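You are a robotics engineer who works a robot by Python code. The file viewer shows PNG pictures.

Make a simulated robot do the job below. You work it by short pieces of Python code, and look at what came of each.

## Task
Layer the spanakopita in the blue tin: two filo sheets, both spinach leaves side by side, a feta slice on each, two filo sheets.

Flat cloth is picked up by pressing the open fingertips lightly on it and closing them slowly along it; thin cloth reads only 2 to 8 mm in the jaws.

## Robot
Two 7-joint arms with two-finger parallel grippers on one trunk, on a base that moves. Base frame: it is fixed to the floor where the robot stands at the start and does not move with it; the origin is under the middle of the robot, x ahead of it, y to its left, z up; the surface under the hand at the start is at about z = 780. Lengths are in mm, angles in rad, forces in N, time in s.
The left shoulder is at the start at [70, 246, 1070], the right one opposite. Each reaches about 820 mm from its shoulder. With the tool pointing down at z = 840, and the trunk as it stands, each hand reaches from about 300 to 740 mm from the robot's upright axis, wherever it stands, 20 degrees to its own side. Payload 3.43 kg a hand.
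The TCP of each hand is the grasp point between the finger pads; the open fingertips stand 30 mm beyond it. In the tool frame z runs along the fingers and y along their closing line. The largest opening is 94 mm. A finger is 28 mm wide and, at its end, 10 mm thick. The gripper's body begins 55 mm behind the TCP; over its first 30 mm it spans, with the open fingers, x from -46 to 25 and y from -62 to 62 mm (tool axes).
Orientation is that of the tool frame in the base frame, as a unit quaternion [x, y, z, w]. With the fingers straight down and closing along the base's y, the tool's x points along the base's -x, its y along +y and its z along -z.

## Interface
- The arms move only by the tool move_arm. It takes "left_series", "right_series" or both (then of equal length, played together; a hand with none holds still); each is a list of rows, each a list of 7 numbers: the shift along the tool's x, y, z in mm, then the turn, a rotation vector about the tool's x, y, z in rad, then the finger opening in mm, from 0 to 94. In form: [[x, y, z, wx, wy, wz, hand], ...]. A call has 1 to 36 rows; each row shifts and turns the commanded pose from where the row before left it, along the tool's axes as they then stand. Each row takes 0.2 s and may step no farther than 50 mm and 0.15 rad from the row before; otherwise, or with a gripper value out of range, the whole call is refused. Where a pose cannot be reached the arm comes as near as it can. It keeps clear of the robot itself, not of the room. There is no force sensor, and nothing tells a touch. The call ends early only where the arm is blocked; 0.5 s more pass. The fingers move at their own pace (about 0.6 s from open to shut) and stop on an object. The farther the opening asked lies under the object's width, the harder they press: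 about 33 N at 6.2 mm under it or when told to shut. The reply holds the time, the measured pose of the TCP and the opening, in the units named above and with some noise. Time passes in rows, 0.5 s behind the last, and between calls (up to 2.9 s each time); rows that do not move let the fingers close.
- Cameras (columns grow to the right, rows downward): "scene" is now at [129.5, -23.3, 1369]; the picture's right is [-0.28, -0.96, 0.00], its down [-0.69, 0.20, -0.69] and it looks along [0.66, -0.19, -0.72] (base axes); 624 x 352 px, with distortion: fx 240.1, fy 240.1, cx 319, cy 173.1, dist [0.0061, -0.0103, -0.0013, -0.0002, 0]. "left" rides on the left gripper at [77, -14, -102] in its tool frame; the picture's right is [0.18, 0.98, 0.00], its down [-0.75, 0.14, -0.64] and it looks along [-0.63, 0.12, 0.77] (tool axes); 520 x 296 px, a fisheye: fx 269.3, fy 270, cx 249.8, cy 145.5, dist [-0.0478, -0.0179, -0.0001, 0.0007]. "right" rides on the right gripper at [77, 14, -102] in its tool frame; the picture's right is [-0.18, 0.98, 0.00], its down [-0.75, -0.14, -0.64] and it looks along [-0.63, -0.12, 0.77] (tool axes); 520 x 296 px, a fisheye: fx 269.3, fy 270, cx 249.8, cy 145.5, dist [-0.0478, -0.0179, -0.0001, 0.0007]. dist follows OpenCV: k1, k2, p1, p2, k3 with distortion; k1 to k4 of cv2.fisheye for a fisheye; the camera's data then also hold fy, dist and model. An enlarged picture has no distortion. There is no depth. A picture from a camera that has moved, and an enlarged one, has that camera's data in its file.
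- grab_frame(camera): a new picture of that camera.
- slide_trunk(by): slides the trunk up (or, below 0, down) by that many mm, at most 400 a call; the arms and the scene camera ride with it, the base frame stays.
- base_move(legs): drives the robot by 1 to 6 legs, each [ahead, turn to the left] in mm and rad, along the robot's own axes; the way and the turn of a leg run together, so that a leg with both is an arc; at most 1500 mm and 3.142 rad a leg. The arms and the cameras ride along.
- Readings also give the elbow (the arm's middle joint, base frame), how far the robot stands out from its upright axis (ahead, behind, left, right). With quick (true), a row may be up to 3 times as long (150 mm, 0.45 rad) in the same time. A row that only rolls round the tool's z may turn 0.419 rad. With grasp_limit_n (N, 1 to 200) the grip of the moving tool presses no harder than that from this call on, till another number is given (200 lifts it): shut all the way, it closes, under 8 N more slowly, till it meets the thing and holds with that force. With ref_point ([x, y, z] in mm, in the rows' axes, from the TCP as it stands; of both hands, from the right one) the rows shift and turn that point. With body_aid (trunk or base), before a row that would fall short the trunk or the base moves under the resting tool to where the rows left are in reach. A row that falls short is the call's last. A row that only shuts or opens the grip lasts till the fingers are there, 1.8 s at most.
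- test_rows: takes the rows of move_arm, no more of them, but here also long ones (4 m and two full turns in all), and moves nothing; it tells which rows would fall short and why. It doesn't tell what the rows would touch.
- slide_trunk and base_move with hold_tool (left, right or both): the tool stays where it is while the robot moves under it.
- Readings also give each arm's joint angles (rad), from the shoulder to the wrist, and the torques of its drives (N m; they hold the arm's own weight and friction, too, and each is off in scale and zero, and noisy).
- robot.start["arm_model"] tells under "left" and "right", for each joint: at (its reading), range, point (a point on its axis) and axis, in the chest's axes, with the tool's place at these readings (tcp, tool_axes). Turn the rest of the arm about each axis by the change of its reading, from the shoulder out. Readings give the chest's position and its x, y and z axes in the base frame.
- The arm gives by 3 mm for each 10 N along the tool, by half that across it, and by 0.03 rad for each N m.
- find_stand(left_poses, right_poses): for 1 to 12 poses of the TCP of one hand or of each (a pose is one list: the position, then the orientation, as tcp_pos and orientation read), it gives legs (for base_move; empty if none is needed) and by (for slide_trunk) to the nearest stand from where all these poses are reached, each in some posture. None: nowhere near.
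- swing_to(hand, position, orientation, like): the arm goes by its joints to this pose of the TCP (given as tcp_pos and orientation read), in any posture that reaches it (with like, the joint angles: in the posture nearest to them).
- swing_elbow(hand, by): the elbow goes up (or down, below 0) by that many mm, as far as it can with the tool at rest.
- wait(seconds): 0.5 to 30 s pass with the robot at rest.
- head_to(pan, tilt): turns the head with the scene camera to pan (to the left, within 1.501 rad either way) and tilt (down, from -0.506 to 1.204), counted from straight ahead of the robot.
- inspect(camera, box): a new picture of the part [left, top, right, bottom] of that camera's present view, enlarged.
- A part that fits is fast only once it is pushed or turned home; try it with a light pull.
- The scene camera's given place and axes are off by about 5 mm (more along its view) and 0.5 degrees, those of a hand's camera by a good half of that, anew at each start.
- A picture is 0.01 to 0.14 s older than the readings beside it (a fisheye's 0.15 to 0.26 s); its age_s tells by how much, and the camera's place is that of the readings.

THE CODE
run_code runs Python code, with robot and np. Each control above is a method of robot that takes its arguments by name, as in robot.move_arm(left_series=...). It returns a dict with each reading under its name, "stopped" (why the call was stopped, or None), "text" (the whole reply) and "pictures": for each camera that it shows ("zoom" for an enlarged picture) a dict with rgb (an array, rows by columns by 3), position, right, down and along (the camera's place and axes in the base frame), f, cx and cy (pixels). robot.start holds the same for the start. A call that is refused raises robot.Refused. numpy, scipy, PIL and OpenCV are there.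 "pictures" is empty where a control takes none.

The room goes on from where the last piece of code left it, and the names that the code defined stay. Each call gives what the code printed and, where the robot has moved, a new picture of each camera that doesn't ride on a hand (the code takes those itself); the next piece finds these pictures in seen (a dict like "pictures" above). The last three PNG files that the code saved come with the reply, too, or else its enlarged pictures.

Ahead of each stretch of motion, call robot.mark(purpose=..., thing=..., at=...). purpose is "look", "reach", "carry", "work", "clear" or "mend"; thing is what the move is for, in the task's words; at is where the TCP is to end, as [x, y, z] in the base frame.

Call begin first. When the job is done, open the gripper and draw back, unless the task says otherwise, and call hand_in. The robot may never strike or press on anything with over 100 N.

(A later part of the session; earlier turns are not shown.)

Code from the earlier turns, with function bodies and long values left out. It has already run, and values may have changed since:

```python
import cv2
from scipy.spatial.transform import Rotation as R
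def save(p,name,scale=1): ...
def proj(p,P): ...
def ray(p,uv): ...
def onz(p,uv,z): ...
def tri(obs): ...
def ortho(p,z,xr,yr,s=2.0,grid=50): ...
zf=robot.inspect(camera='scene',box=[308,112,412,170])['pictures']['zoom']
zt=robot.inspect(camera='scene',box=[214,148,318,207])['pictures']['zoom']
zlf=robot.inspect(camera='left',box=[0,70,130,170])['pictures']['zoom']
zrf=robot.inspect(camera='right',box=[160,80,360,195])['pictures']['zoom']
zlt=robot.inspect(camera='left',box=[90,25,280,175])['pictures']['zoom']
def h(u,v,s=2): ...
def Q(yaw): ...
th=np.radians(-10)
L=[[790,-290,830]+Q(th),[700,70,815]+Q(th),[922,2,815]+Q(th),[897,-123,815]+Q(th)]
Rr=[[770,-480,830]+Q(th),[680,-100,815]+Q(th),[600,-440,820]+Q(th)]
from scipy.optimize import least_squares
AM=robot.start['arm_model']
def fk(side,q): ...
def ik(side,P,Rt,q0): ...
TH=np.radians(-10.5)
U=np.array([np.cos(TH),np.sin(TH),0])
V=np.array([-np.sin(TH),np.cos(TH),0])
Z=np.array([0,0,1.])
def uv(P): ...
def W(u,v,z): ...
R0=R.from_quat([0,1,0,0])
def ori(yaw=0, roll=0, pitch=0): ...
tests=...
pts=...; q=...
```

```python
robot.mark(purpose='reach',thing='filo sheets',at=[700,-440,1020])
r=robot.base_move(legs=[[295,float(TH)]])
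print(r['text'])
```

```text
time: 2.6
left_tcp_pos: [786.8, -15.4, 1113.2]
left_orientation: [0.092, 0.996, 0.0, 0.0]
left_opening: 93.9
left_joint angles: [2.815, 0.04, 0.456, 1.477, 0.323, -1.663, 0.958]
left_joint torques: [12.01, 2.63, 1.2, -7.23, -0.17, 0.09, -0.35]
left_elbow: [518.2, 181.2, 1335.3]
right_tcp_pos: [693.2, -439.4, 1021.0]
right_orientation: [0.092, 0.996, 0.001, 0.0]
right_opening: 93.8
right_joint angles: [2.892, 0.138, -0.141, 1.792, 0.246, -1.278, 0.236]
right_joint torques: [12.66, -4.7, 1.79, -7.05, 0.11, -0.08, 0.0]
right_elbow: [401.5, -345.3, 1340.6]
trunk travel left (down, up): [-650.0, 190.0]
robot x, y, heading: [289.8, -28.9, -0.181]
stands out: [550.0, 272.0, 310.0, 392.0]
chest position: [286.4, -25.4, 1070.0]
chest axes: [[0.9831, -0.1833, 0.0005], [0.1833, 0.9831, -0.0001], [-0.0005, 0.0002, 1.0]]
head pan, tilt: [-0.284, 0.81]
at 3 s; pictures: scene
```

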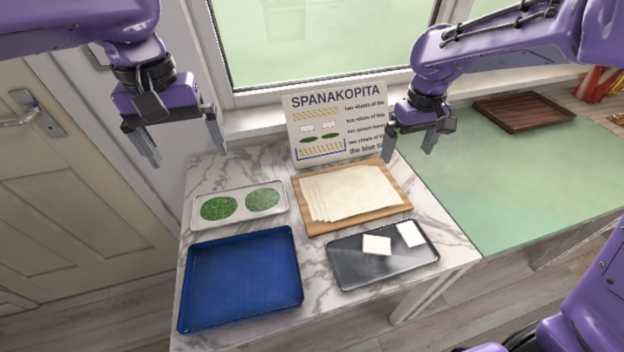

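```python
def orthoT(p,z,ur,vr,s=2.0,grid=50):
    p2=dict(p)
    for k in ('position','right','down','along'): p2[k]=uv(p[k])
    return ortho(p2,z,ur,vr,s,grid)
def zoom(cam,box): return robot.inspect(camera=cam,box=[int(b) for b in box])['pictures']['zoom']
zf2=zoom('scene',[285,150,425,245]); zt2=zoom('scene',[160,215,330,345]); zl2=zoom('scene',[180,172,300,240]); zc2=zoom('scene',[318,210,448,300])
print(zf2['position'],zf2['rgb'].shape)
save(zf2,'a.png',2); save(zt2,'b.png',2); save(zc2,'c.png',2)
```

```text
[ 408.8  -72.6 1369.1] (350, 624, 3)
at 3 s; pictures: a.png, b.png, c.png
```

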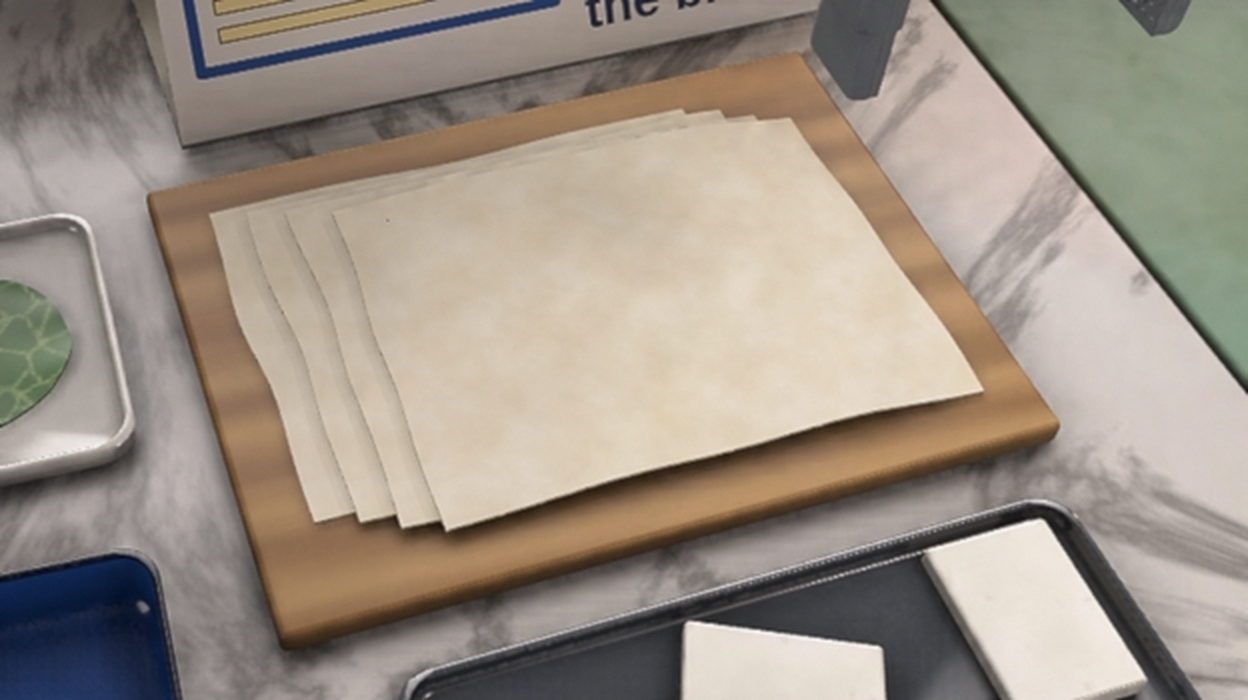

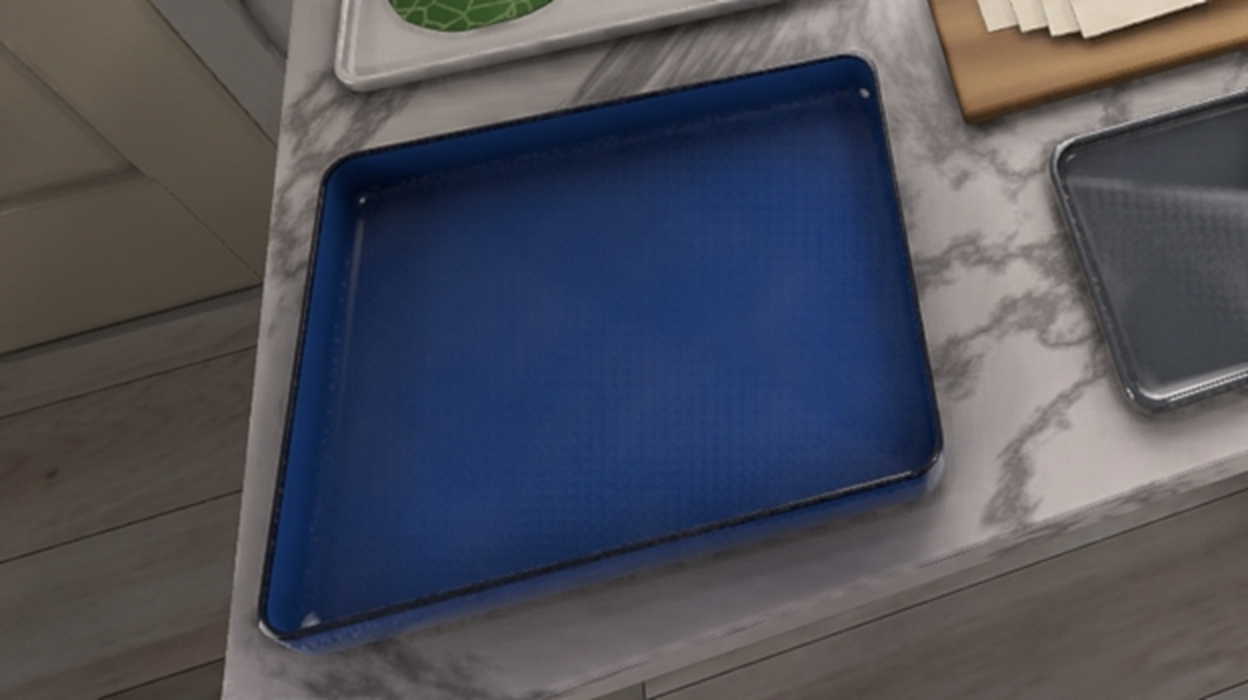

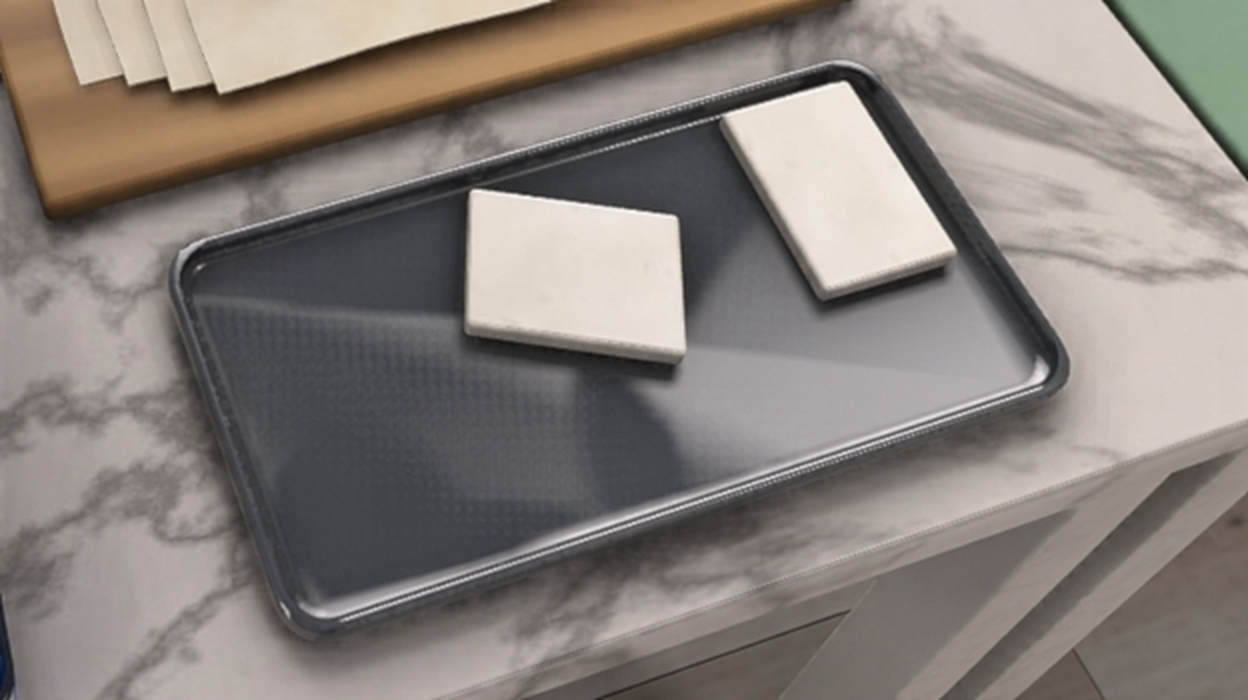

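```python
pr=robot.grab_frame(camera='right')['pictures']['right']; pl=robot.grab_frame(camera='left')['pictures']['left']
zr2=zoom('right',[150,20,370,195])
save(zr2,'a.png',2); save(pl,'b.png',2)
save(np.vstack([orthoT(zf2,798,(715,965),(-400,-50),3),orthoT(zt2,812,(555,800),(-50,300),3)]),'c.png')
```

```text
at 3 s; pictures: a.png, b.png, c.png
```

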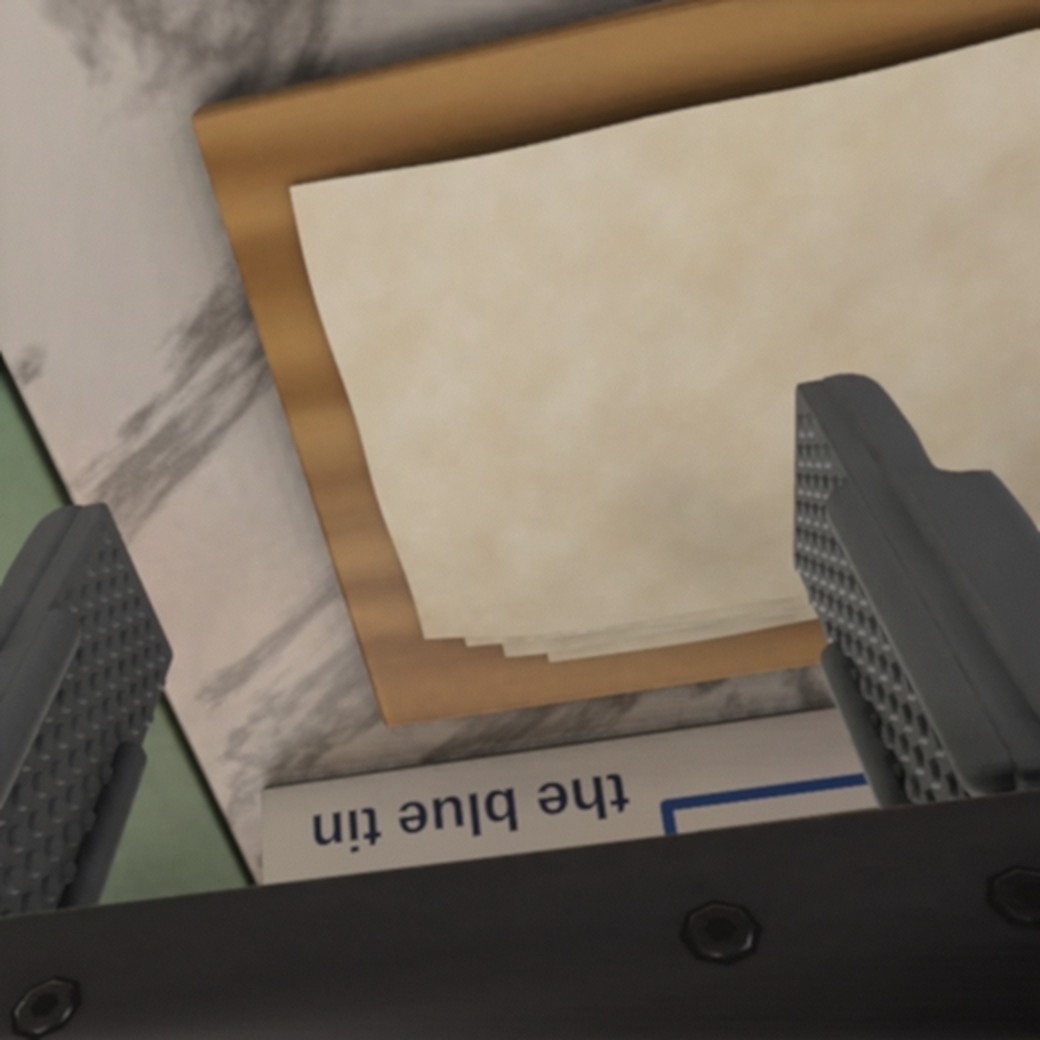

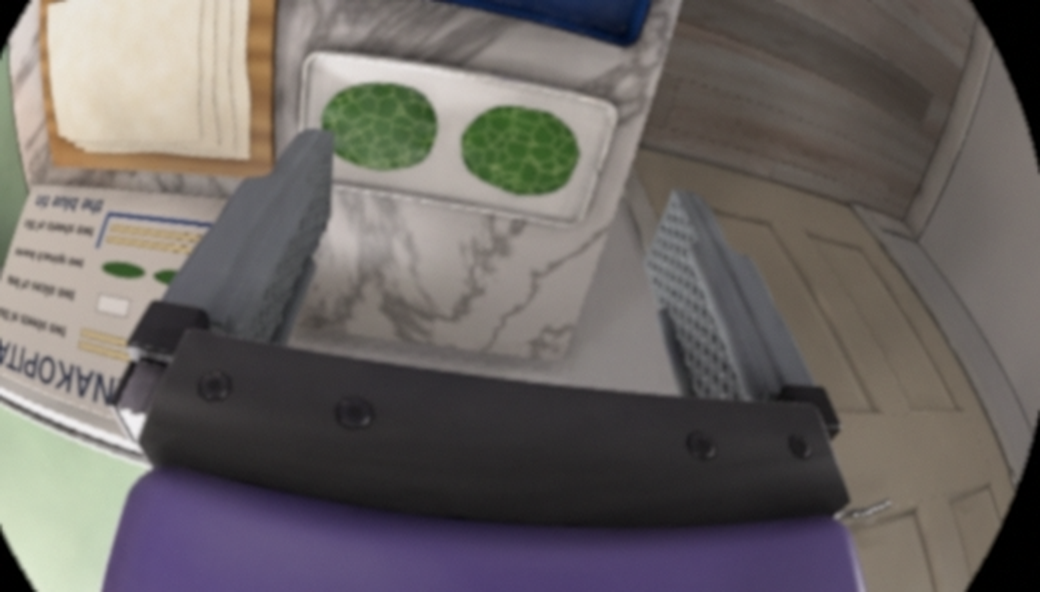

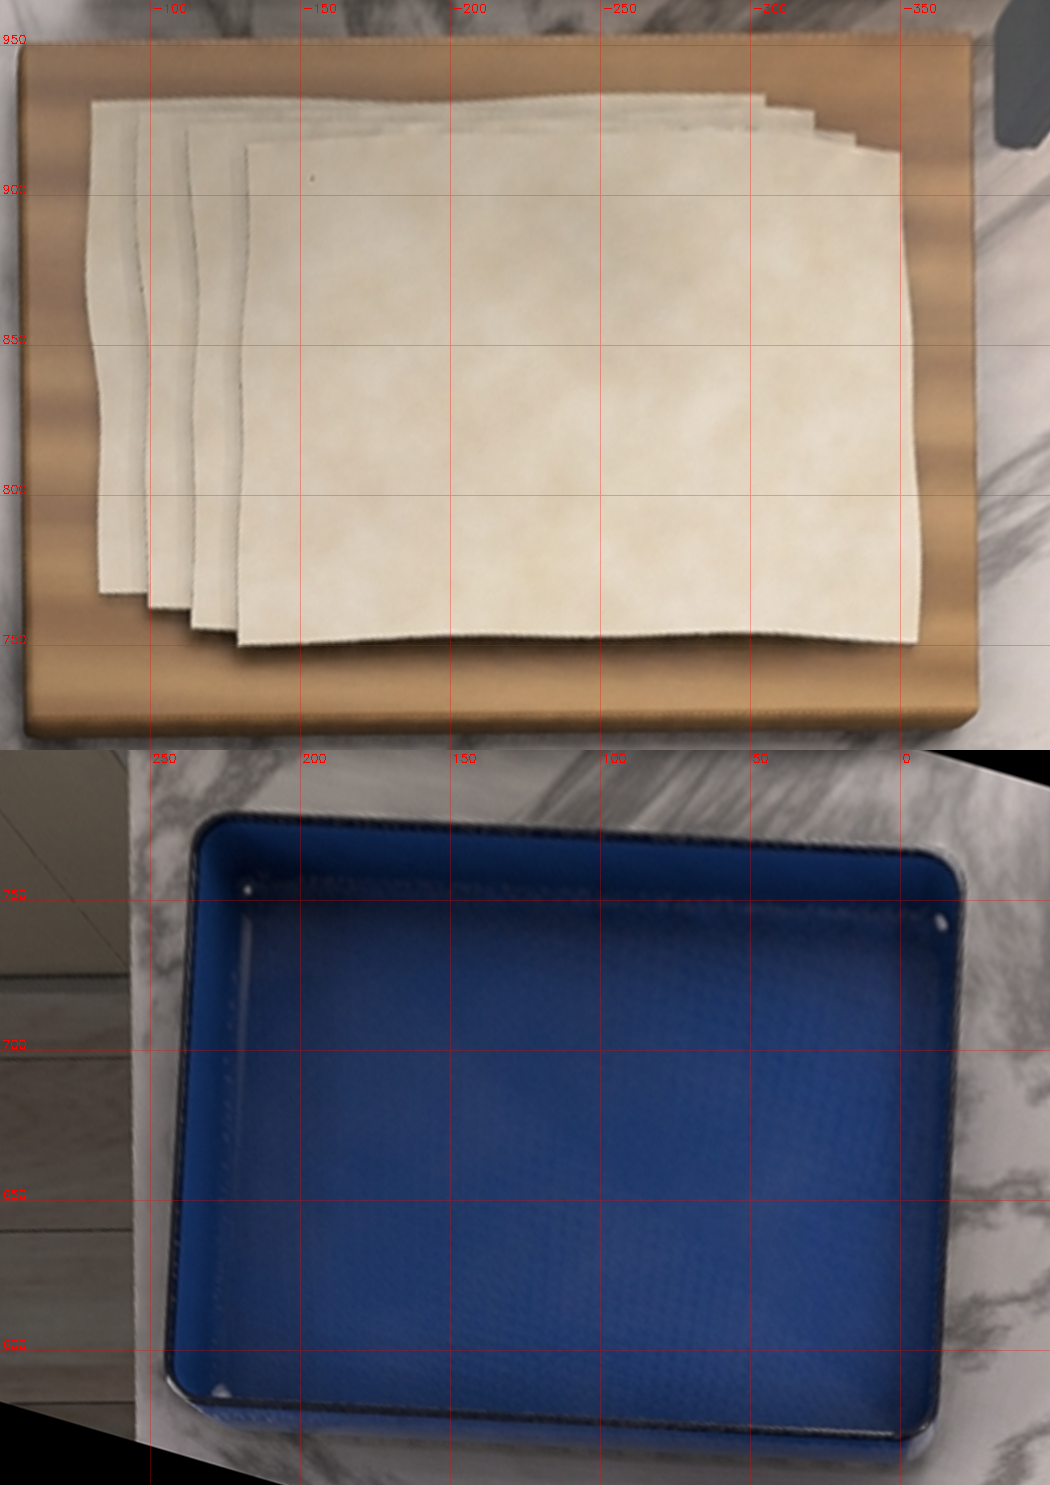

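```python
zl3=zoom('left',[10,0,150,100])
save(zl3,'a.png',2)
pts={
'top NR':[(zf2,h(984,392)),(zr2,h(289,186))],
'top FR':[(zf2,h(791,118)),(zr2,h(424,639))],
's3 FR':[(zf2,h(753,115)),(zr2,h(466,645))],
's2 FR':[(zf2,h(720,110)),(zr2,h(504,657))],
's1 FR':[(zf2,h(682,108)),(zr2,h(549,662))],
'board FR':[(zf2,h(803,53)),(zr2,h(386,724))],
'board NR':[(zf2,h(1059,423)),(zr2,h(193,120))],
}
for k,o in pts.items():
    X,e=tri(o); print(k,uv(X),e)
zr3=zoom('right',[190,35,270,95]); save(zr3,'b.png',2)
zs3=zoom('scene',[365,175,425,220]); save(zs3,'c.png',2)
```

```text
top NR [ 753.1 -355.   796.1] [array([-2.9, -1.4]), array([-3.6, -2.9])]
top FR [ 910.8 -347.8  802.2] [array([-0.5, -0.8]), array([-0.6, -1. ])]
s3 FR [ 918.6 -333.2  800.2] [array([-0.2, -0.2]), array([-0.2, -0.2])]
s2 FR [ 926.5 -320.3  799.9] [array([-0.3, -0.5]), array([-0.3, -0.6])]
s1 FR [ 932.  -303.9  800.2] [array([-0.2, -0.3]), array([-0.2, -0.3])]
board FR [ 945.  -369.9  806.5] [array([-0.4, -0.7]), array([-0.4, -0.9])]
board NR [ 732.7 -376.9  793.3] [array([-3.4, -1.2]), array([-4.4, -3. ])]
at 3 s; pictures: a.png, b.png, c.png
```

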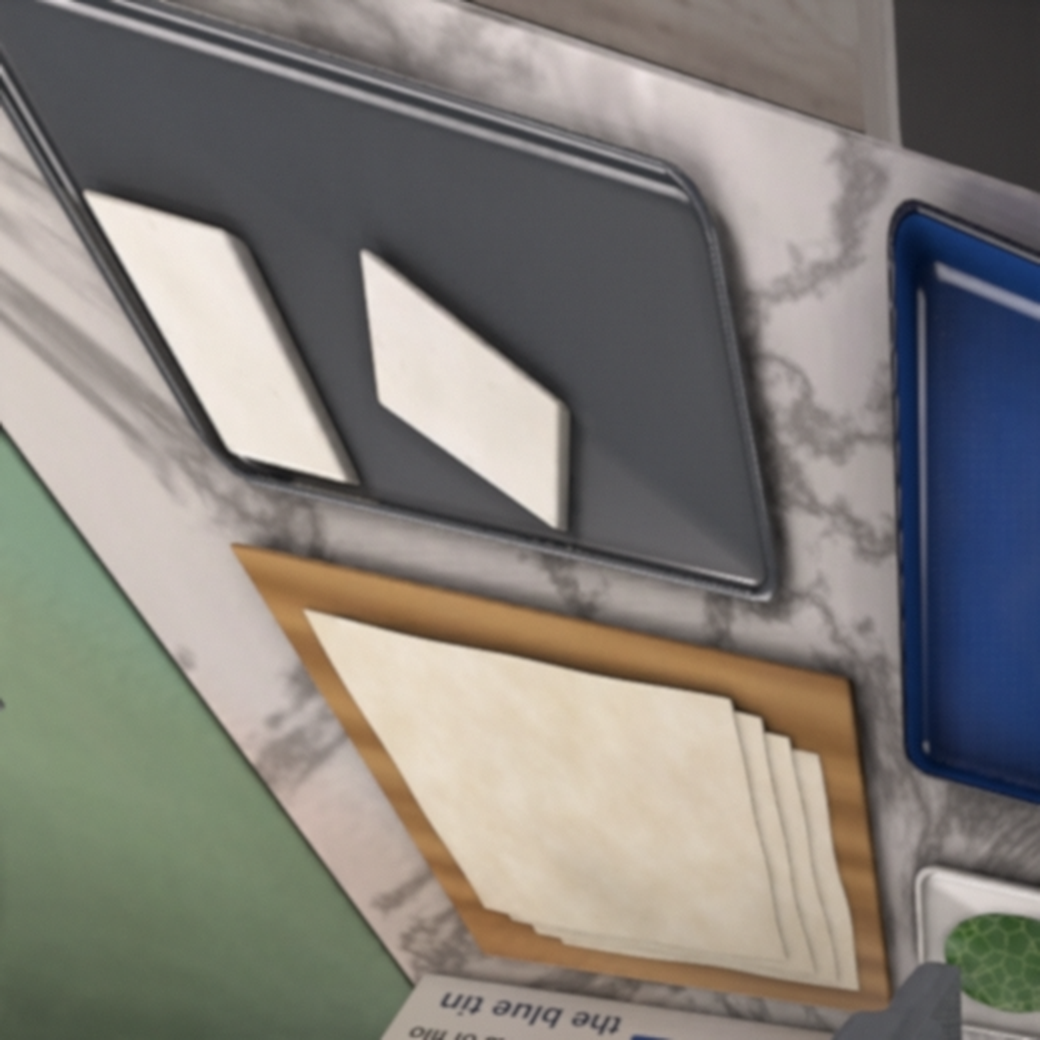

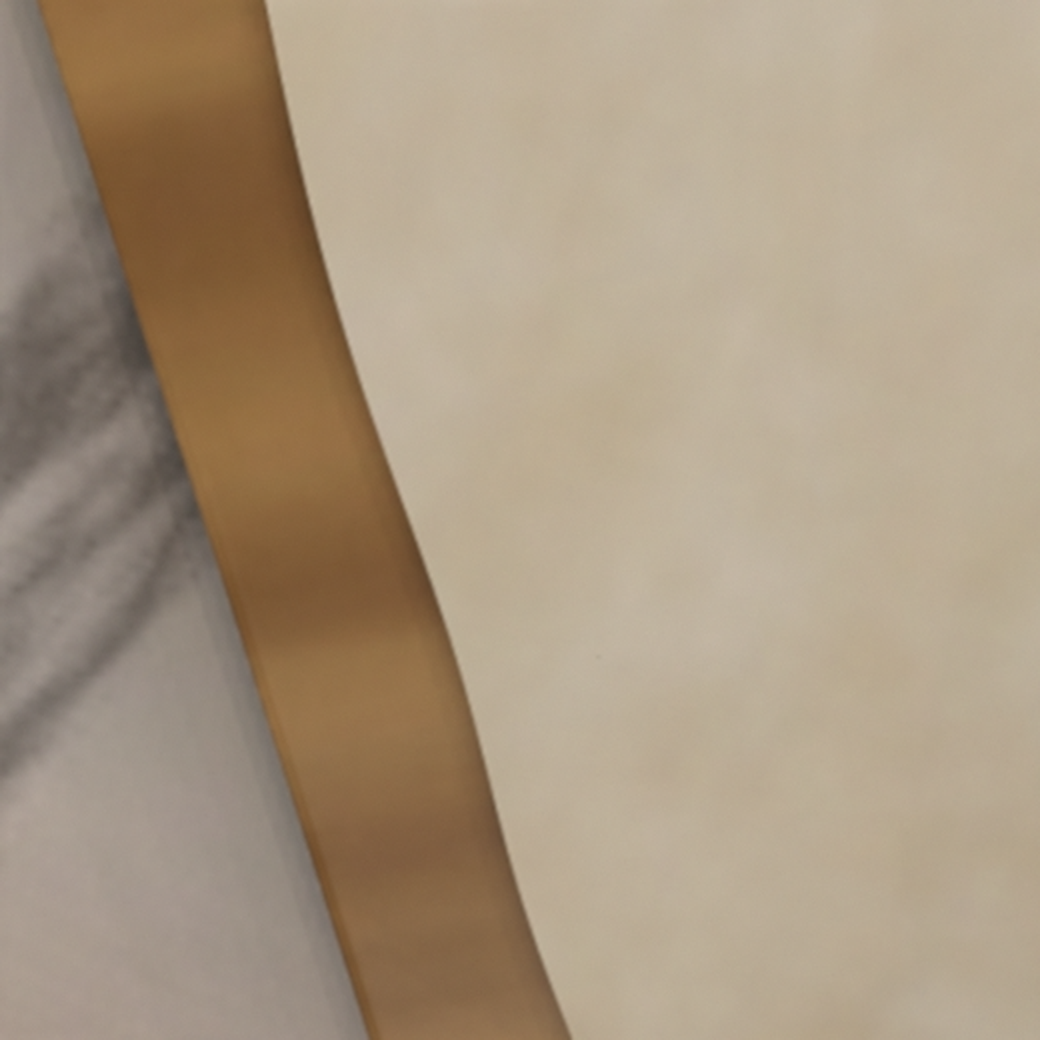

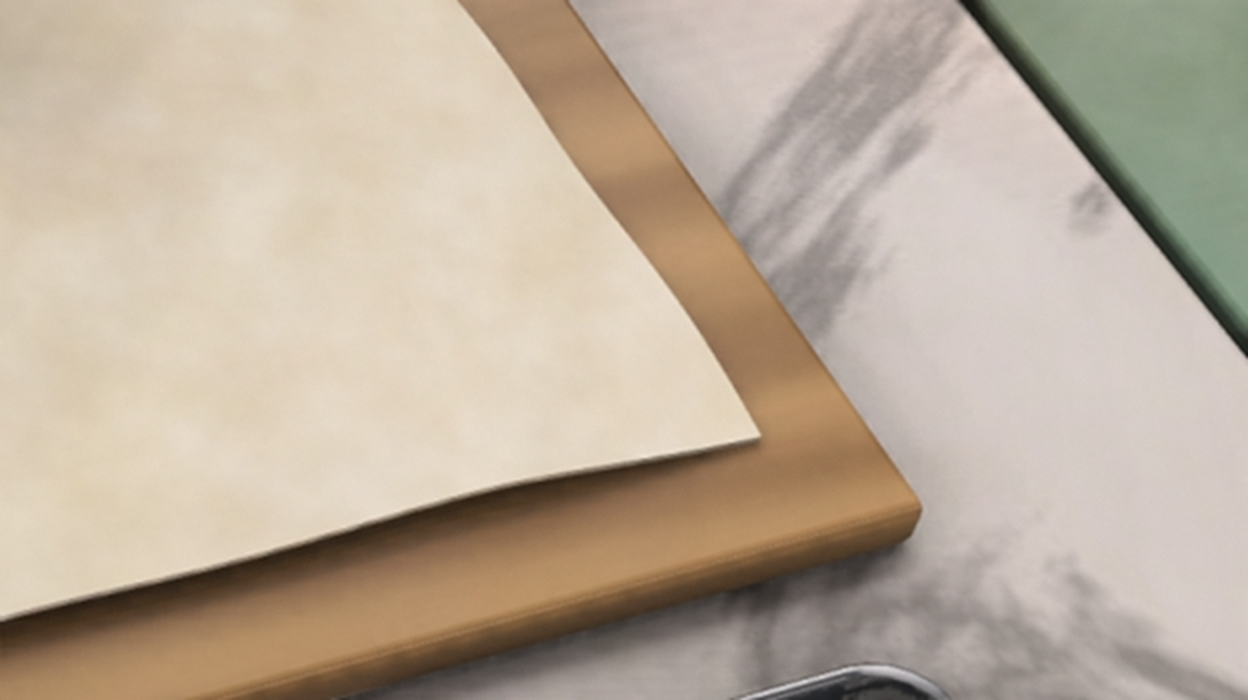

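```python
g=robot.grab_frame(camera='right'); print(g.keys()); print(g['text'])
for i in range(5):
    g=robot.grab_frame(camera='right'); p=g['pictures']['right']; print(p['position'],(p['along']*1000), g.get('right_tcp_pos'), g.get('right_joint torques'))
pts={
'top NR':[(zf2,h(984,392)),(zr2,h(289,186)),(zl3,h(304,610))],
'top FR':[(zf2,h(791,118)),(zr2,h(424,639)),(zl3,h(485,908))],
's3 FR':[(zf2,h(753,115)),(zr2,h(466,645)),(zl3,h(511,919))],
's2 FR':[(zf2,h(720,110)),(zr2,h(504,657)),(zl3,h(536,934))],
's1 FR':[(zf2,h(682,108)),(zr2,h(549,662)),(zl3,h(563,945))],
'board FR':[(zf2,h(803,53)),(zr2,h(386,724)),(zl3,h(481,953))],
'board NR':[(zf2,h(1059,423)),(zr2,h(193,120)),(zl3,h(231,546))],
'top NL':[(zf2,h(447,530)),(zl3,h(730,698))],
's3 NL':[(zf2,h(401,528)),(zl3,h(762,716))],
's2 NL':[(zf2,h(360,522)),(zl3,h(790,736))],
's1 NL':[(zf2,h(314,522)),(zl3,h(820,753))],
's1 FL':[(zf2,h(209,212)),(zl3,h(858,990))],
'top FL':[(zf2,h(332,212)),(zl3,h(789,957))],
'board NL':[(zf2,h(282,636)),(zl3,h(849,680))],
'board FL':[(zf2,h(148,194)),(zl3,h(890,1008))],
}
for k,o in pts.items():
    X,e=tri(o); print(k,uv(X),e, uv(tri(o[1:])[0]) if len(o)==3 else '')
```

```text
dict_keys(['stopped', 'text', 'taken', 'pictures'])
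taken
[ 620.6 -410.1 1122.7] [ 599.1 -231.8 -766.3] None None
[ 620.6 -410.1 1122.7] [ 599.1 -231.8 -766.3] None None
[ 620.6 -410.1 1122.7] [ 599.1 -231.8 -766.3] None None
[ 620.6 -410.1 1122.7] [ 599.1 -231.8 -766.3] None None
[ 620.6 -410.1 1122.7] [ 599.1 -231.8 -766.3] None None
top NR [ 751.5 -354.1  797.3] [array([-2.4, -0.6]), array([-3.3, -5.6]), array([0.3, 2.1])] [ 751.9 -352.6  798.4]
top FR [ 913.3 -348.9  798.2] [array([-1.5,  0.3]), array([-1.1, -1.3]), array([-0.8,  0.5])] [ 913.4 -348.1  798.1]
s3 FR [ 918.9 -333.3  798.7] [array([-0.5,  0.7]), array([-0.2, -1. ]), array([-0.6,  0.7])] [ 918.9 -333.2  798.2]
s2 FR [ 927.6 -320.6  798.1] [array([-0.8,  0. ]), array([-0.6, -0.9]), array([-0.4,  0.3])] [ 927.7 -320.2  798.1]
s1 FR [ 933.3 -304.1  798.2] [array([-0.8,  0.3]), array([-0.5, -0.6]), array([-0.5,  0.3])] [ 933.4 -303.8  798. ]
board FR [ 952.6 -373.3  797.5] [array([-2.4,  0.4]), array([-1.7, -0.5]), array([-1.1,  0. ])] [ 952.8 -372.   797.5]
board NR [ 730.8 -375.7  795. ] [array([-2.8, -0.2]), array([-4.2, -6.5]), array([0.5, 2.9])] [ 731.2 -374.   796. ]
top NL [ 746.9 -127.7  801.2] [array([-1.2,  1.9]), array([-1.2,  0.7])] 
s3 NL [ 752.7 -111.4  800.7] [array([-1.4,  2.2]), array([-1.4,  0.8])] 
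s2 NL [760.3 -97.6 799.1] [array([-1.6,  2.4]), array([-1.5,  0.8])] 
s1 NL [766.2 -81.4 797.5] [array([-1.6,  2.3]), array([-1.4,  0.8])] 
s1 FL [930.  -79.8 798.7] [array([-0.6,  1.3]), array([-0.6,  0.5])] 
top FL [ 910.  -129.3  802.5] [array([-1.2,  2.8]), array([-1.3,  1.1])] 
board NL [725.4 -58.2 795.1] [array([-1.7,  2.1]), array([-1.4,  0.7])] 
board FL [940.1 -54.4 804.9] [array([-1.7,  3.3]), array([-1.5,  1.2])]
at 3 s; pictures: none, as the robot has not moved
```

```python
from scipy.interpolate import CubicSpline, PchipInterpolator
CMD={'right':[np.array([693.2,-438.5,1020.6]),R.from_euler('z',-0.1843)*R0,94.],'left':[np.array([787.0,-15.0,1114.0]),R.from_euler('z',-0.1843)*R0,94.]}
LOG=[]
def tip2tcp(u,v,z,Rt): return W(u,v,z)-30*Rt.apply([0,0,1])
def plan(side,wps,n=None,step=38,ease=True):
    """wps: list of (tcp_pos, Rot, opening); smooth path from the commanded pose"""
    p0,r0,o0=CMD[side]
    Ps=np.array([p0]+[w[0] for w in wps]); Rv=np.array([[0,0,0]]+[(r0.inv()*w[1]).as_rotvec() for w in wps]); Os=np.array([o0]+[w[2] for w in wps],float)
    d=np.maximum(np.linalg.norm(np.diff(Ps,axis=0),axis=1),np.linalg.norm(np.diff(Rv,axis=0),axis=1)*330)+1e-3
    s=np.r_[0,np.cumsum(d)]
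    f=PchipInterpolator(s,np.c_[Ps,Rv,Os])
    if n is None: n=max(1,int(np.ceil(s[-1]/step*(1.25 if ease else 1))))
    t=np.arange(1,n+1)/n
    if ease and n>2:
        tt=np.linspace(0,1,401); vel=np.minimum(1,np.minimum(tt,1-tt)/0.2+0.15); c=np.r_[0,np.cumsum((vel[1:]+vel[:-1])/2)]; t=np.interp(t,tt,c/c[-1])
    out=[(x[:3],r0*R.from_rotvec(x[3:6]),float(x[6])) for x in f(t*s[-1])]
    # the opening changes in steps of 3 mm or more
    o=o0; fin=out[-1][2]; res=[]
    for p,r_,oo in out:
        if abs(oo-o)>=3.2 and (abs(oo-fin)>=3.2 or abs(oo-fin)<1e-6): o=oo
        res.append((p,r_,o))
    res[-1]=(res[-1][0],res[-1][1],fin)
    return res
def rows(side,poses):
    p,r_,o=CMD[side]; out=[]
    for P,Rn,on in poses:
        out.append([float(a) for a in np.r_[r_.inv().apply(P-p),(r_.inv()*Rn).as_rotvec(),np.clip(on,0,94)]]); p,r_=P,Rn
    return out
def rep(r,side):
    P=np.array(r[side+'_tcp_pos']); Rm=R.from_quat(r[side+'_orientation'])
    print(side,'tip',uv(P+30*Rm.apply([0,0,1])),'cmd tip',uv(CMD[side][0]+30*CMD[side][1].apply([0,0,1])),'rot err(mrad)',uv((Rm*CMD[side][1].inv()).as_rotvec())*1000,'open',r[side+'_opening'])
    print('   q',r[side+'_joint angles'],'tau',r[side+'_joint torques'],'chest z',r['chest position'][2])
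def go(right=None,left=None,test=False,**kw):
    a={}
    for s_,ps_ in (('right',right),('left',left)):
        if ps_ is not None: a[s_+'_series']=rows(s_,ps_)
    if test:
        t=robot.test_rows(**a); print(t['text']); return t
    r=robot.move_arm(**a,**kw); LOG.append(r)
    for s_,ps_ in (('right',right),('left',left)):
        if ps_ is not None: CMD[s_]=[np.array(ps_[-1][0]),ps_[-1][1],ps_[-1][2]]; rep(r,s_)
    print('t',r['time'],'stopped',r['stopped'])
    if r['stopped'] or 'short' in r['text']: print(r['text'])
    return r
def T(u,v,z,yaw=0,roll=0,o=94,pitch=0):
    Rt=ori(yaw,roll,pitch); return (tip2tcp(u,v,z,Rt),Rt,o)
pr_=plan('right',[T(825,-312,880,0,3,66),T(835,-312,813,0,4,60)],n=10)
pl_=plan('left',[T(660,390,950,-45,0,94)],n=10)
print(np.array(rows('right',pr_))); print(np.array(rows('left',pl_)).round(2))
go(pr_,pl_,test=True)
```

```text
[[ -6.5  -1.    7.2  -0.    0.   -0.   94. ]
 [-13.4  -2.1  16.3  -0.    0.   -0.   85.6]
 [-13.7  -2.3  19.2  -0.    0.   -0.   79.8]
 [-11.7  -2.1  19.8  -0.    0.   -0.   74.7]
 [ -9.5  -1.9  20.4  -0.    0.   -0.   70.4]
 [ -7.1  -1.6  20.9  -0.    0.   -0.   66.9]
 [ -5.   -1.4  21.5  -0.    0.   -0.   66.9]
 [ -4.   -1.5  22.4  -0.    0.   -0.   66.9]
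 [ -2.2  -1.4  20.3  -0.   -0.    0.   66.9]
 [ -0.5  -0.6   9.4  -0.   -0.    0.   60. ]]
[[ 5.5 12.2  6.3  0.   0.   0.  94. ]
 [13.  26.3 13.7  0.   0.   0.1 94. ]
 [17.1 28.7 15.7  0.   0.   0.1 94. ]
 [19.7 27.  15.7  0.   0.   0.1 94. ]
 [22.1 25.1 15.7  0.   0.   0.1 94. ]
 [24.3 23.  15.7  0.   0.   0.1 94. ]
 [26.3 20.7 15.7  0.   0.   0.1 94. ]
 [28.1 18.2 15.7  0.   0.   0.1 94. ]
 [26.  13.6 13.7  0.   0.   0.1 94. ]
 [12.3  5.2  6.3  0.   0.   0.  94. ]]
every row is in reach
at 3 s; pictures: scene
```

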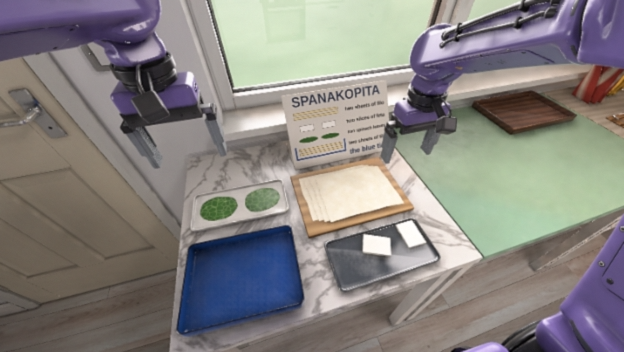

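```python
robot.mark(purpose='reach',thing='first filo sheet',at=pr_[-1][0].round().tolist())
r=go(pr_,pl_)
pr=robot.grab_frame(camera='right')['pictures']['right']; pl=robot.grab_frame(camera='left')['pictures']['left']
zs4=zoom('scene',[335,150,425,215])
save(pr,'a.png',2); save(pl,'b.png',2); save(zs4,'c.png',2)
```

```text
right tip [ 836.5 -310.6  812.4] cmd tip [ 835. -312.  813.] rot err(mrad) [-3.7  2.   0.9] open 60.1
   q [2.34, 0.244, -0.07, 1.522, 0.18, -0.951, 0.077] tau [17.95, -3.42, 1.38, -5.48, 0.12, -0.05, -0.03] chest z 1069.6
left tip [659.  389.5 949.2] cmd tip [660. 390. 950.] rot err(mrad) [-3.1 -3.2 -0.7] open 93.9
   q [2.981, 1.562, 0.478, 2.194, -0.538, -2.293, 0.702] tau [6.67, -10.14, 7.54, -1.0, -0.04, 0.06, -0.26] chest z 1069.6
t 5.2 stopped None
at 5 s; pictures: scene, a.png, b.png, c.png
```

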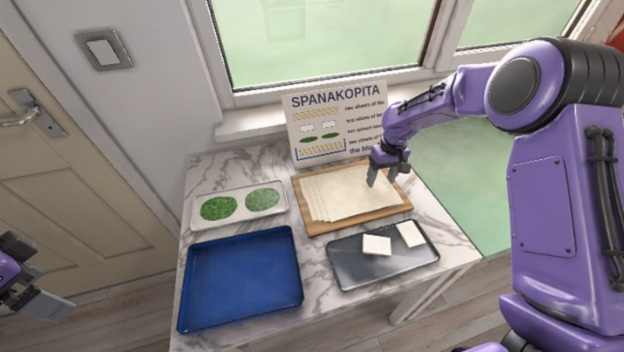

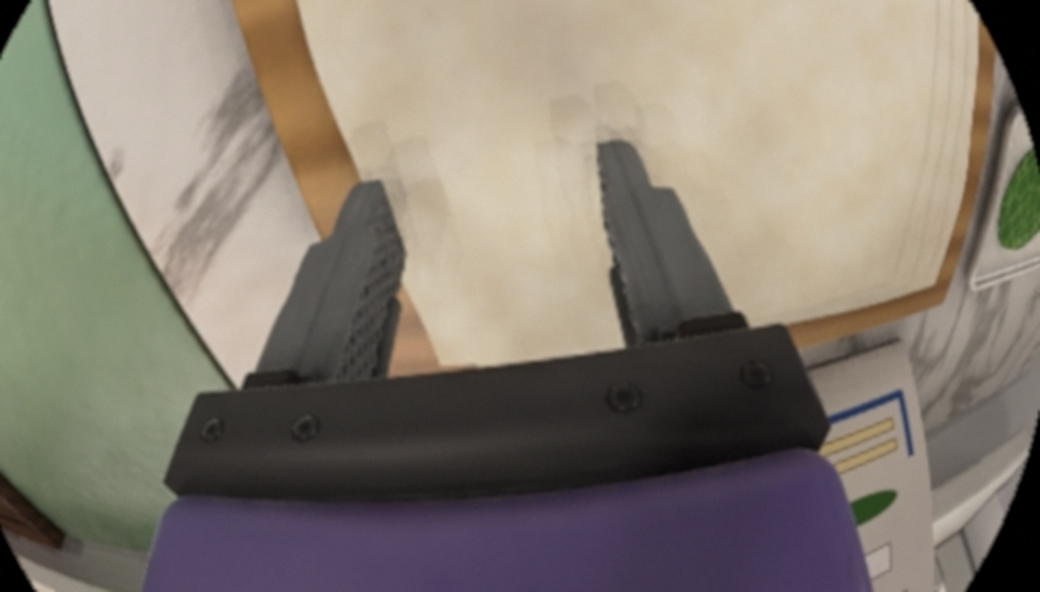

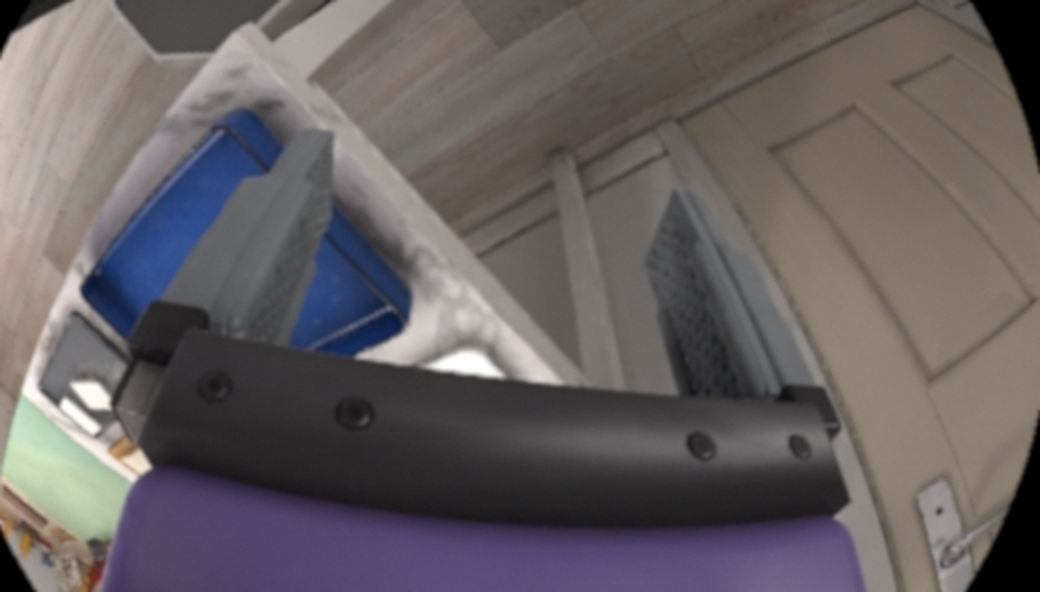

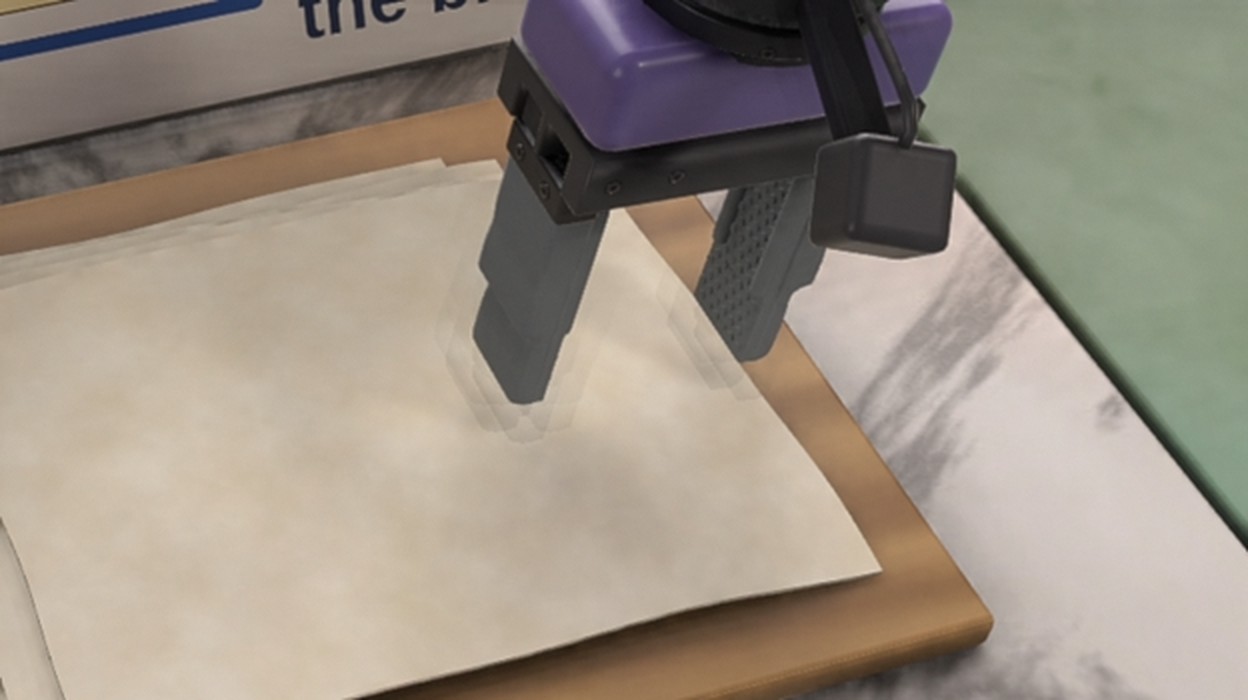

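```python
zr4=zoom('right',[150,0,360,190]); save(zr4,'a.png',2)
zs5=zoom('scene',[350,165,410,200]); save(zs5,'b.png',2)
def gray(im): return cv2.cvtColor(im,cv2.COLOR_RGB2LAB)[...,2].astype(np.float32)
def sweep(pa,pb,ur,vr,zs,ch=2):
    out=[]
    for z in zs:
        A=cv2.cvtColor(orthoT(pa,z,ur,vr,2,0),cv2.COLOR_RGB2LAB)[...,ch].astype(np.float32); B=cv2.cvtColor(orthoT(pb,z,ur,vr,2,0),cv2.COLOR_RGB2LAB)[...,ch].astype(np.float32)
        f=lambda I: cv2.GaussianBlur(I,(0,0),1.5)-cv2.GaussianBlur(I,(0,0),12)
        A=f(A);B=f(B); m=10
        c=cv2.matchTemplate(A,B[m:-m,m:-m],cv2.TM_CCOEFF_NORMED); _,mx,_,loc=cv2.minMaxLoc(c)
        out.append((z,round(mx,2),(loc[0]-m)/2,(loc[1]-m)/2))
    return out
print(sweep(zr4,zr2,(815,870),(-325,-285),range(790,806,2)))
print(sweep(zr4,zf2,(815,870),(-325,-285),range(790,806,2)))
save(np.hstack([orthoT(p,799,(780,930),(-380,-240),3,10) for p in (zr4,zr2,zf2)]),'c.png')
```

```text
[(790, 0.83, 1.5, -1.5), (792, 0.82, 1.5, -1.5), (794, 0.83, 1.5, -1.0), (796, 0.83, 1.5, -1.0), (798, 0.84, 1.5, -1.0), (800, 0.83, 1.5, -0.5), (802, 0.82, 1.5, -0.5), (804, 0.81, 2.0, 0.0)]
[(790, 0.73, -5.0, -0.5), (792, 0.81, -5.0, -1.0), (794, 0.82, -4.5, -1.0), (796, 0.82, -3.5, -1.5), (798, 0.82, -2.5, -1.5), (800, 0.81, -1.5, -2.0), (802, 0.78, -0.5, -2.0), (804, 0.74, 1.0, -2.5)]
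at 5 s; pictures: a.png, b.png, c.png
```

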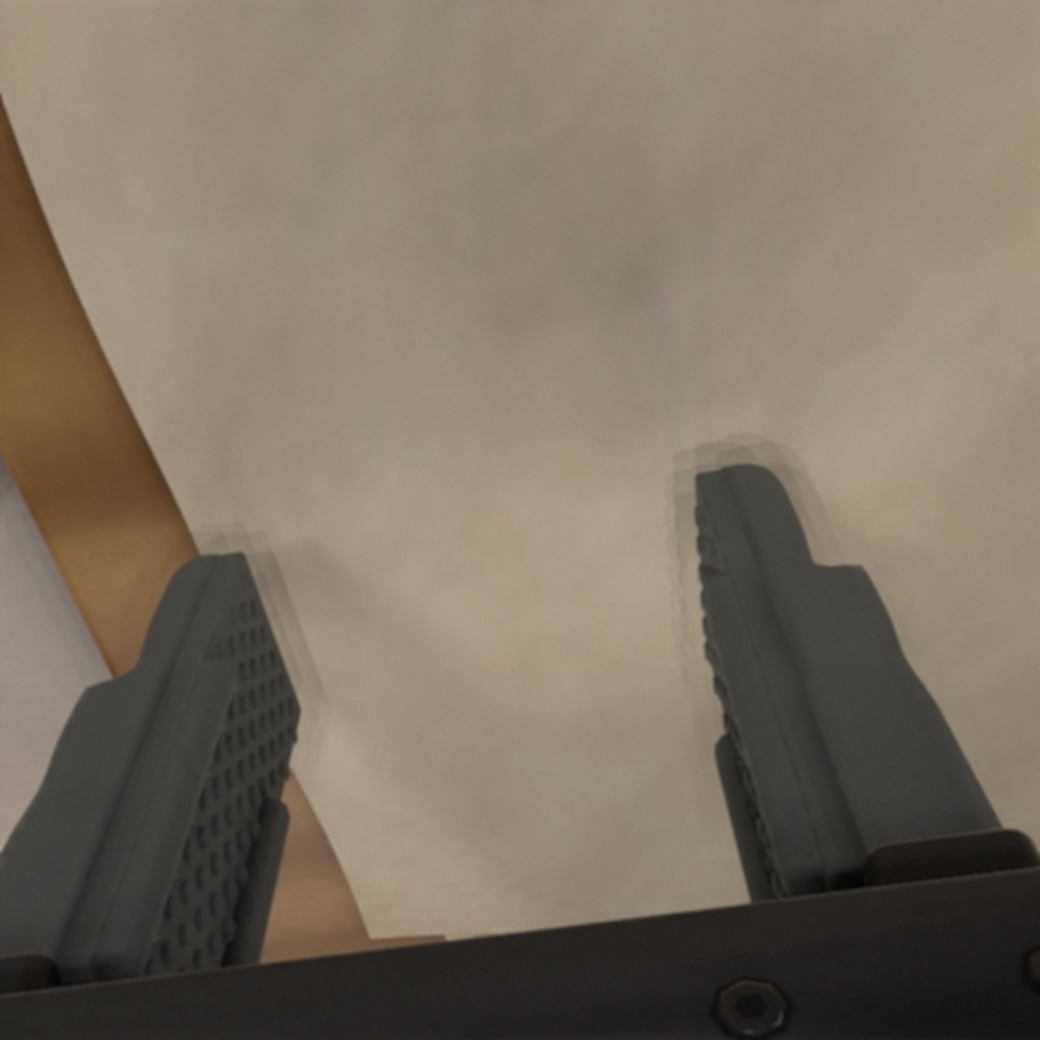

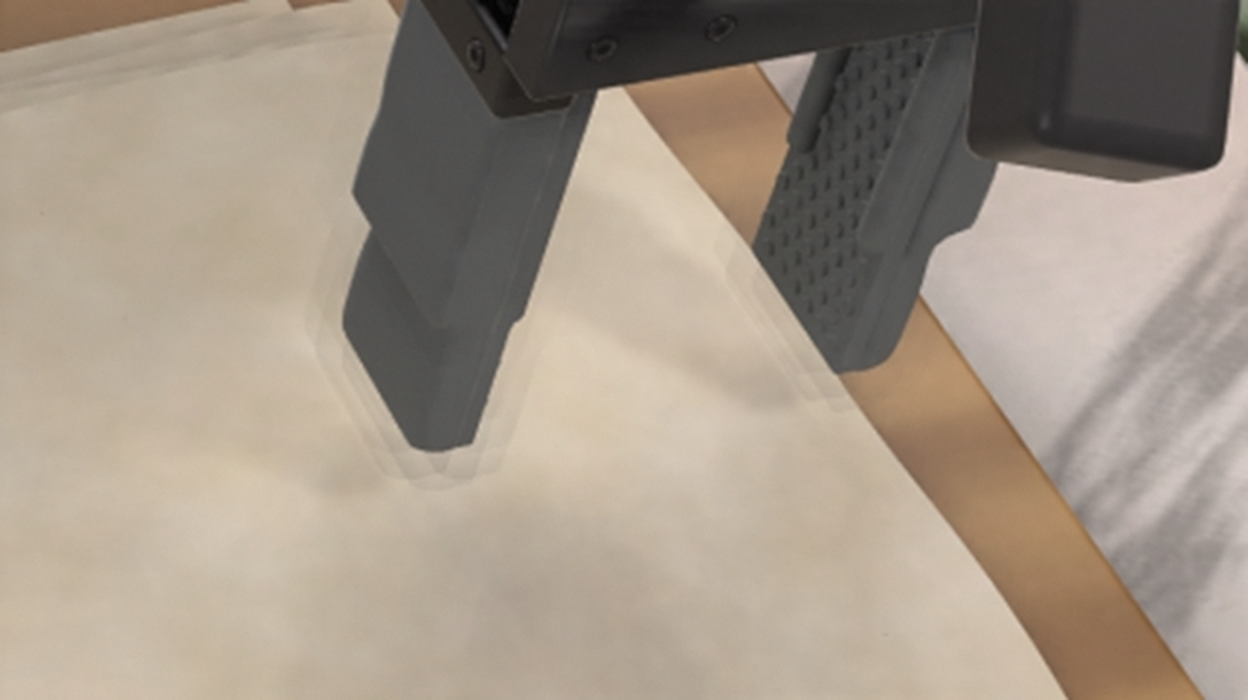

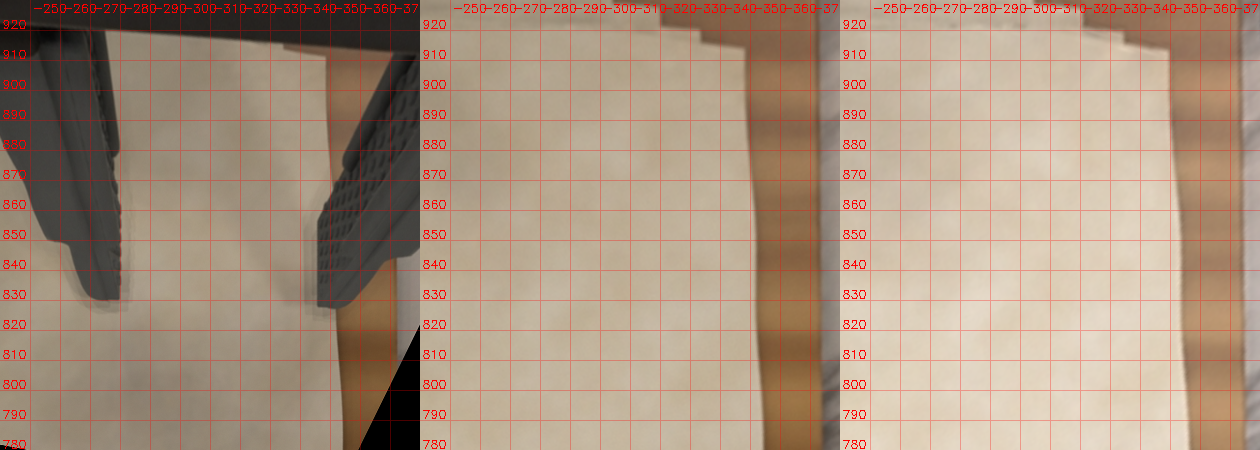

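```python
for k,o in {'inner near':[(zr4,h(697,474)),(zs5,h(472,443))],'outer near':[(zr4,h(243,553)),(zs5,h(838,371))],'outer far':[(zr4,h(300,712)),(zs5,h(752,247))],'top FR':[(zr4,h(370,938)),(zf2,h(791,118))]}.items():
    X,e=tri(o); print(k,uv(X),e)
P=np.array(r['right_tcp_pos']); Rm=R.from_quat(r['right_orientation'])
for n,l in (('inner near',[14,30,30]),('outer near',[14,-30,30]),('outer far',[-14,-30,30])): print(n,'model',uv(P+Rm.apply(l)))
def texpoint(pa,pb,u,v,z,w=16):
    def f(p,m):
        I=cv2.cvtColor(orthoT(p,z,(u-w-m,u+w+m),(v-w-m,v+w+m),4,0).astype(np.float32)/255,cv2.COLOR_RGB2LAB)[...,2]
        return cv2.GaussianBlur(I,(0,0),3)-cv2.GaussianBlur(I,(0,0),20)
    A=f(pa,6);B=f(pb,6)[24:-24,24:-24]
    c=cv2.matchTemplate(A,B,cv2.TM_CCOEFF_NORMED); _,mx,_,loc=cv2.minMaxLoc(c)
    dv=-(loc[0]-24)/4; du=-(loc[1]-24)/4
    X,e=tri([(pa,proj(pa,W(u+du,v+dv,z))[0]),(pb,proj(pb,W(u,v,z))[0])])
    return uv(X),round(mx,2),e[0]
for u,v in ((800,-280),(800,-300),(800,-325),(835,-305),(835,-320),(870,-310)):
    print(texpoint(zr4,zs4,u,v,801,14),texpoint(zr4,zf2,u,v,801,14))
```

```text
inner near [ 820.5 -283.1  816.5] [array([-2.4, -4.8]), array([-2.6, -3.8])]
outer near [ 818.2 -342.   816.6] [array([-6.5, -5.5]), array([-5.9, -3.9])]
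outer far [ 842.1 -340.3  819.8] [array([-1.9, -3.5]), array([-2., -3.])]
top FR [ 910.1 -348.1  800.9] [array([-0.2,  1.8]), array([-0.1,  0.7])]
inner near model [ 822.5 -280.7  814.4]
outer near model [ 822.5 -340.5  810.4]
outer far model [ 850.5 -340.5  810.4]
(array([ 803.2, -280.8,  798.5]), 0.84, array([-3.3, -4.7])) (array([ 803.2, -280.8,  798.5]), 0.83, array([-3.3, -4.7]))
(array([ 802.9, -300.3,  799.2]), 0.73, array([-4.3, -5. ])) (array([ 802.9, -300.3,  799.2]), 0.74, array([-4.3, -5. ]))
(array([ 803.5, -325.5,  798.2]), 0.82, array([-6. , -4.9])) (array([ 803.7, -325.8,  797.9]), 0.84, array([-5.7, -4.7]))
(array([ 827.8, -301.6,  807.7]), 0.43, array([4. , 6.2])) (array([ 835.9, -304.6,  801.5]), 0.87, array([-1.8, -3.2]))
(array([ 836.2, -319.6,  801.3]), 0.63, array([-2.4, -3.7])) (array([ 835.9, -319.6,  801.5]), 0.86, array([-2. , -3.1]))
(array([ 879.4, -316.8,  788.2]), 0.1, array([0.5, 1.8])) (array([ 869.2, -309.2,  802.5]), 0.82, array([-0.2, -0.9]))
at 5 s; pictures: none, as the robot has not moved
```

```python
Rh=R.from_euler('z',-0.1843)
zl5=zoom('left',[20,30,230,200]); save(zl5,'a.png',2)
zr5=zoom('right',[330,0,510,180]); save(zr5,'b.png',2)
zr6=zoom('right',[20,0,200,180]); save(zr6,'c.png',2)
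print(zs5['position'],zf2['position'],zs5['along']*1000,zf2['along']*1000)
```

```text
[ 409.5  -72.8 1368.6] [ 408.8  -72.6 1369.1] [ 615.  -312.2 -724.1] [ 615.4 -312.3 -723.8]
at 5 s; pictures: a.png, b.png, c.png
```

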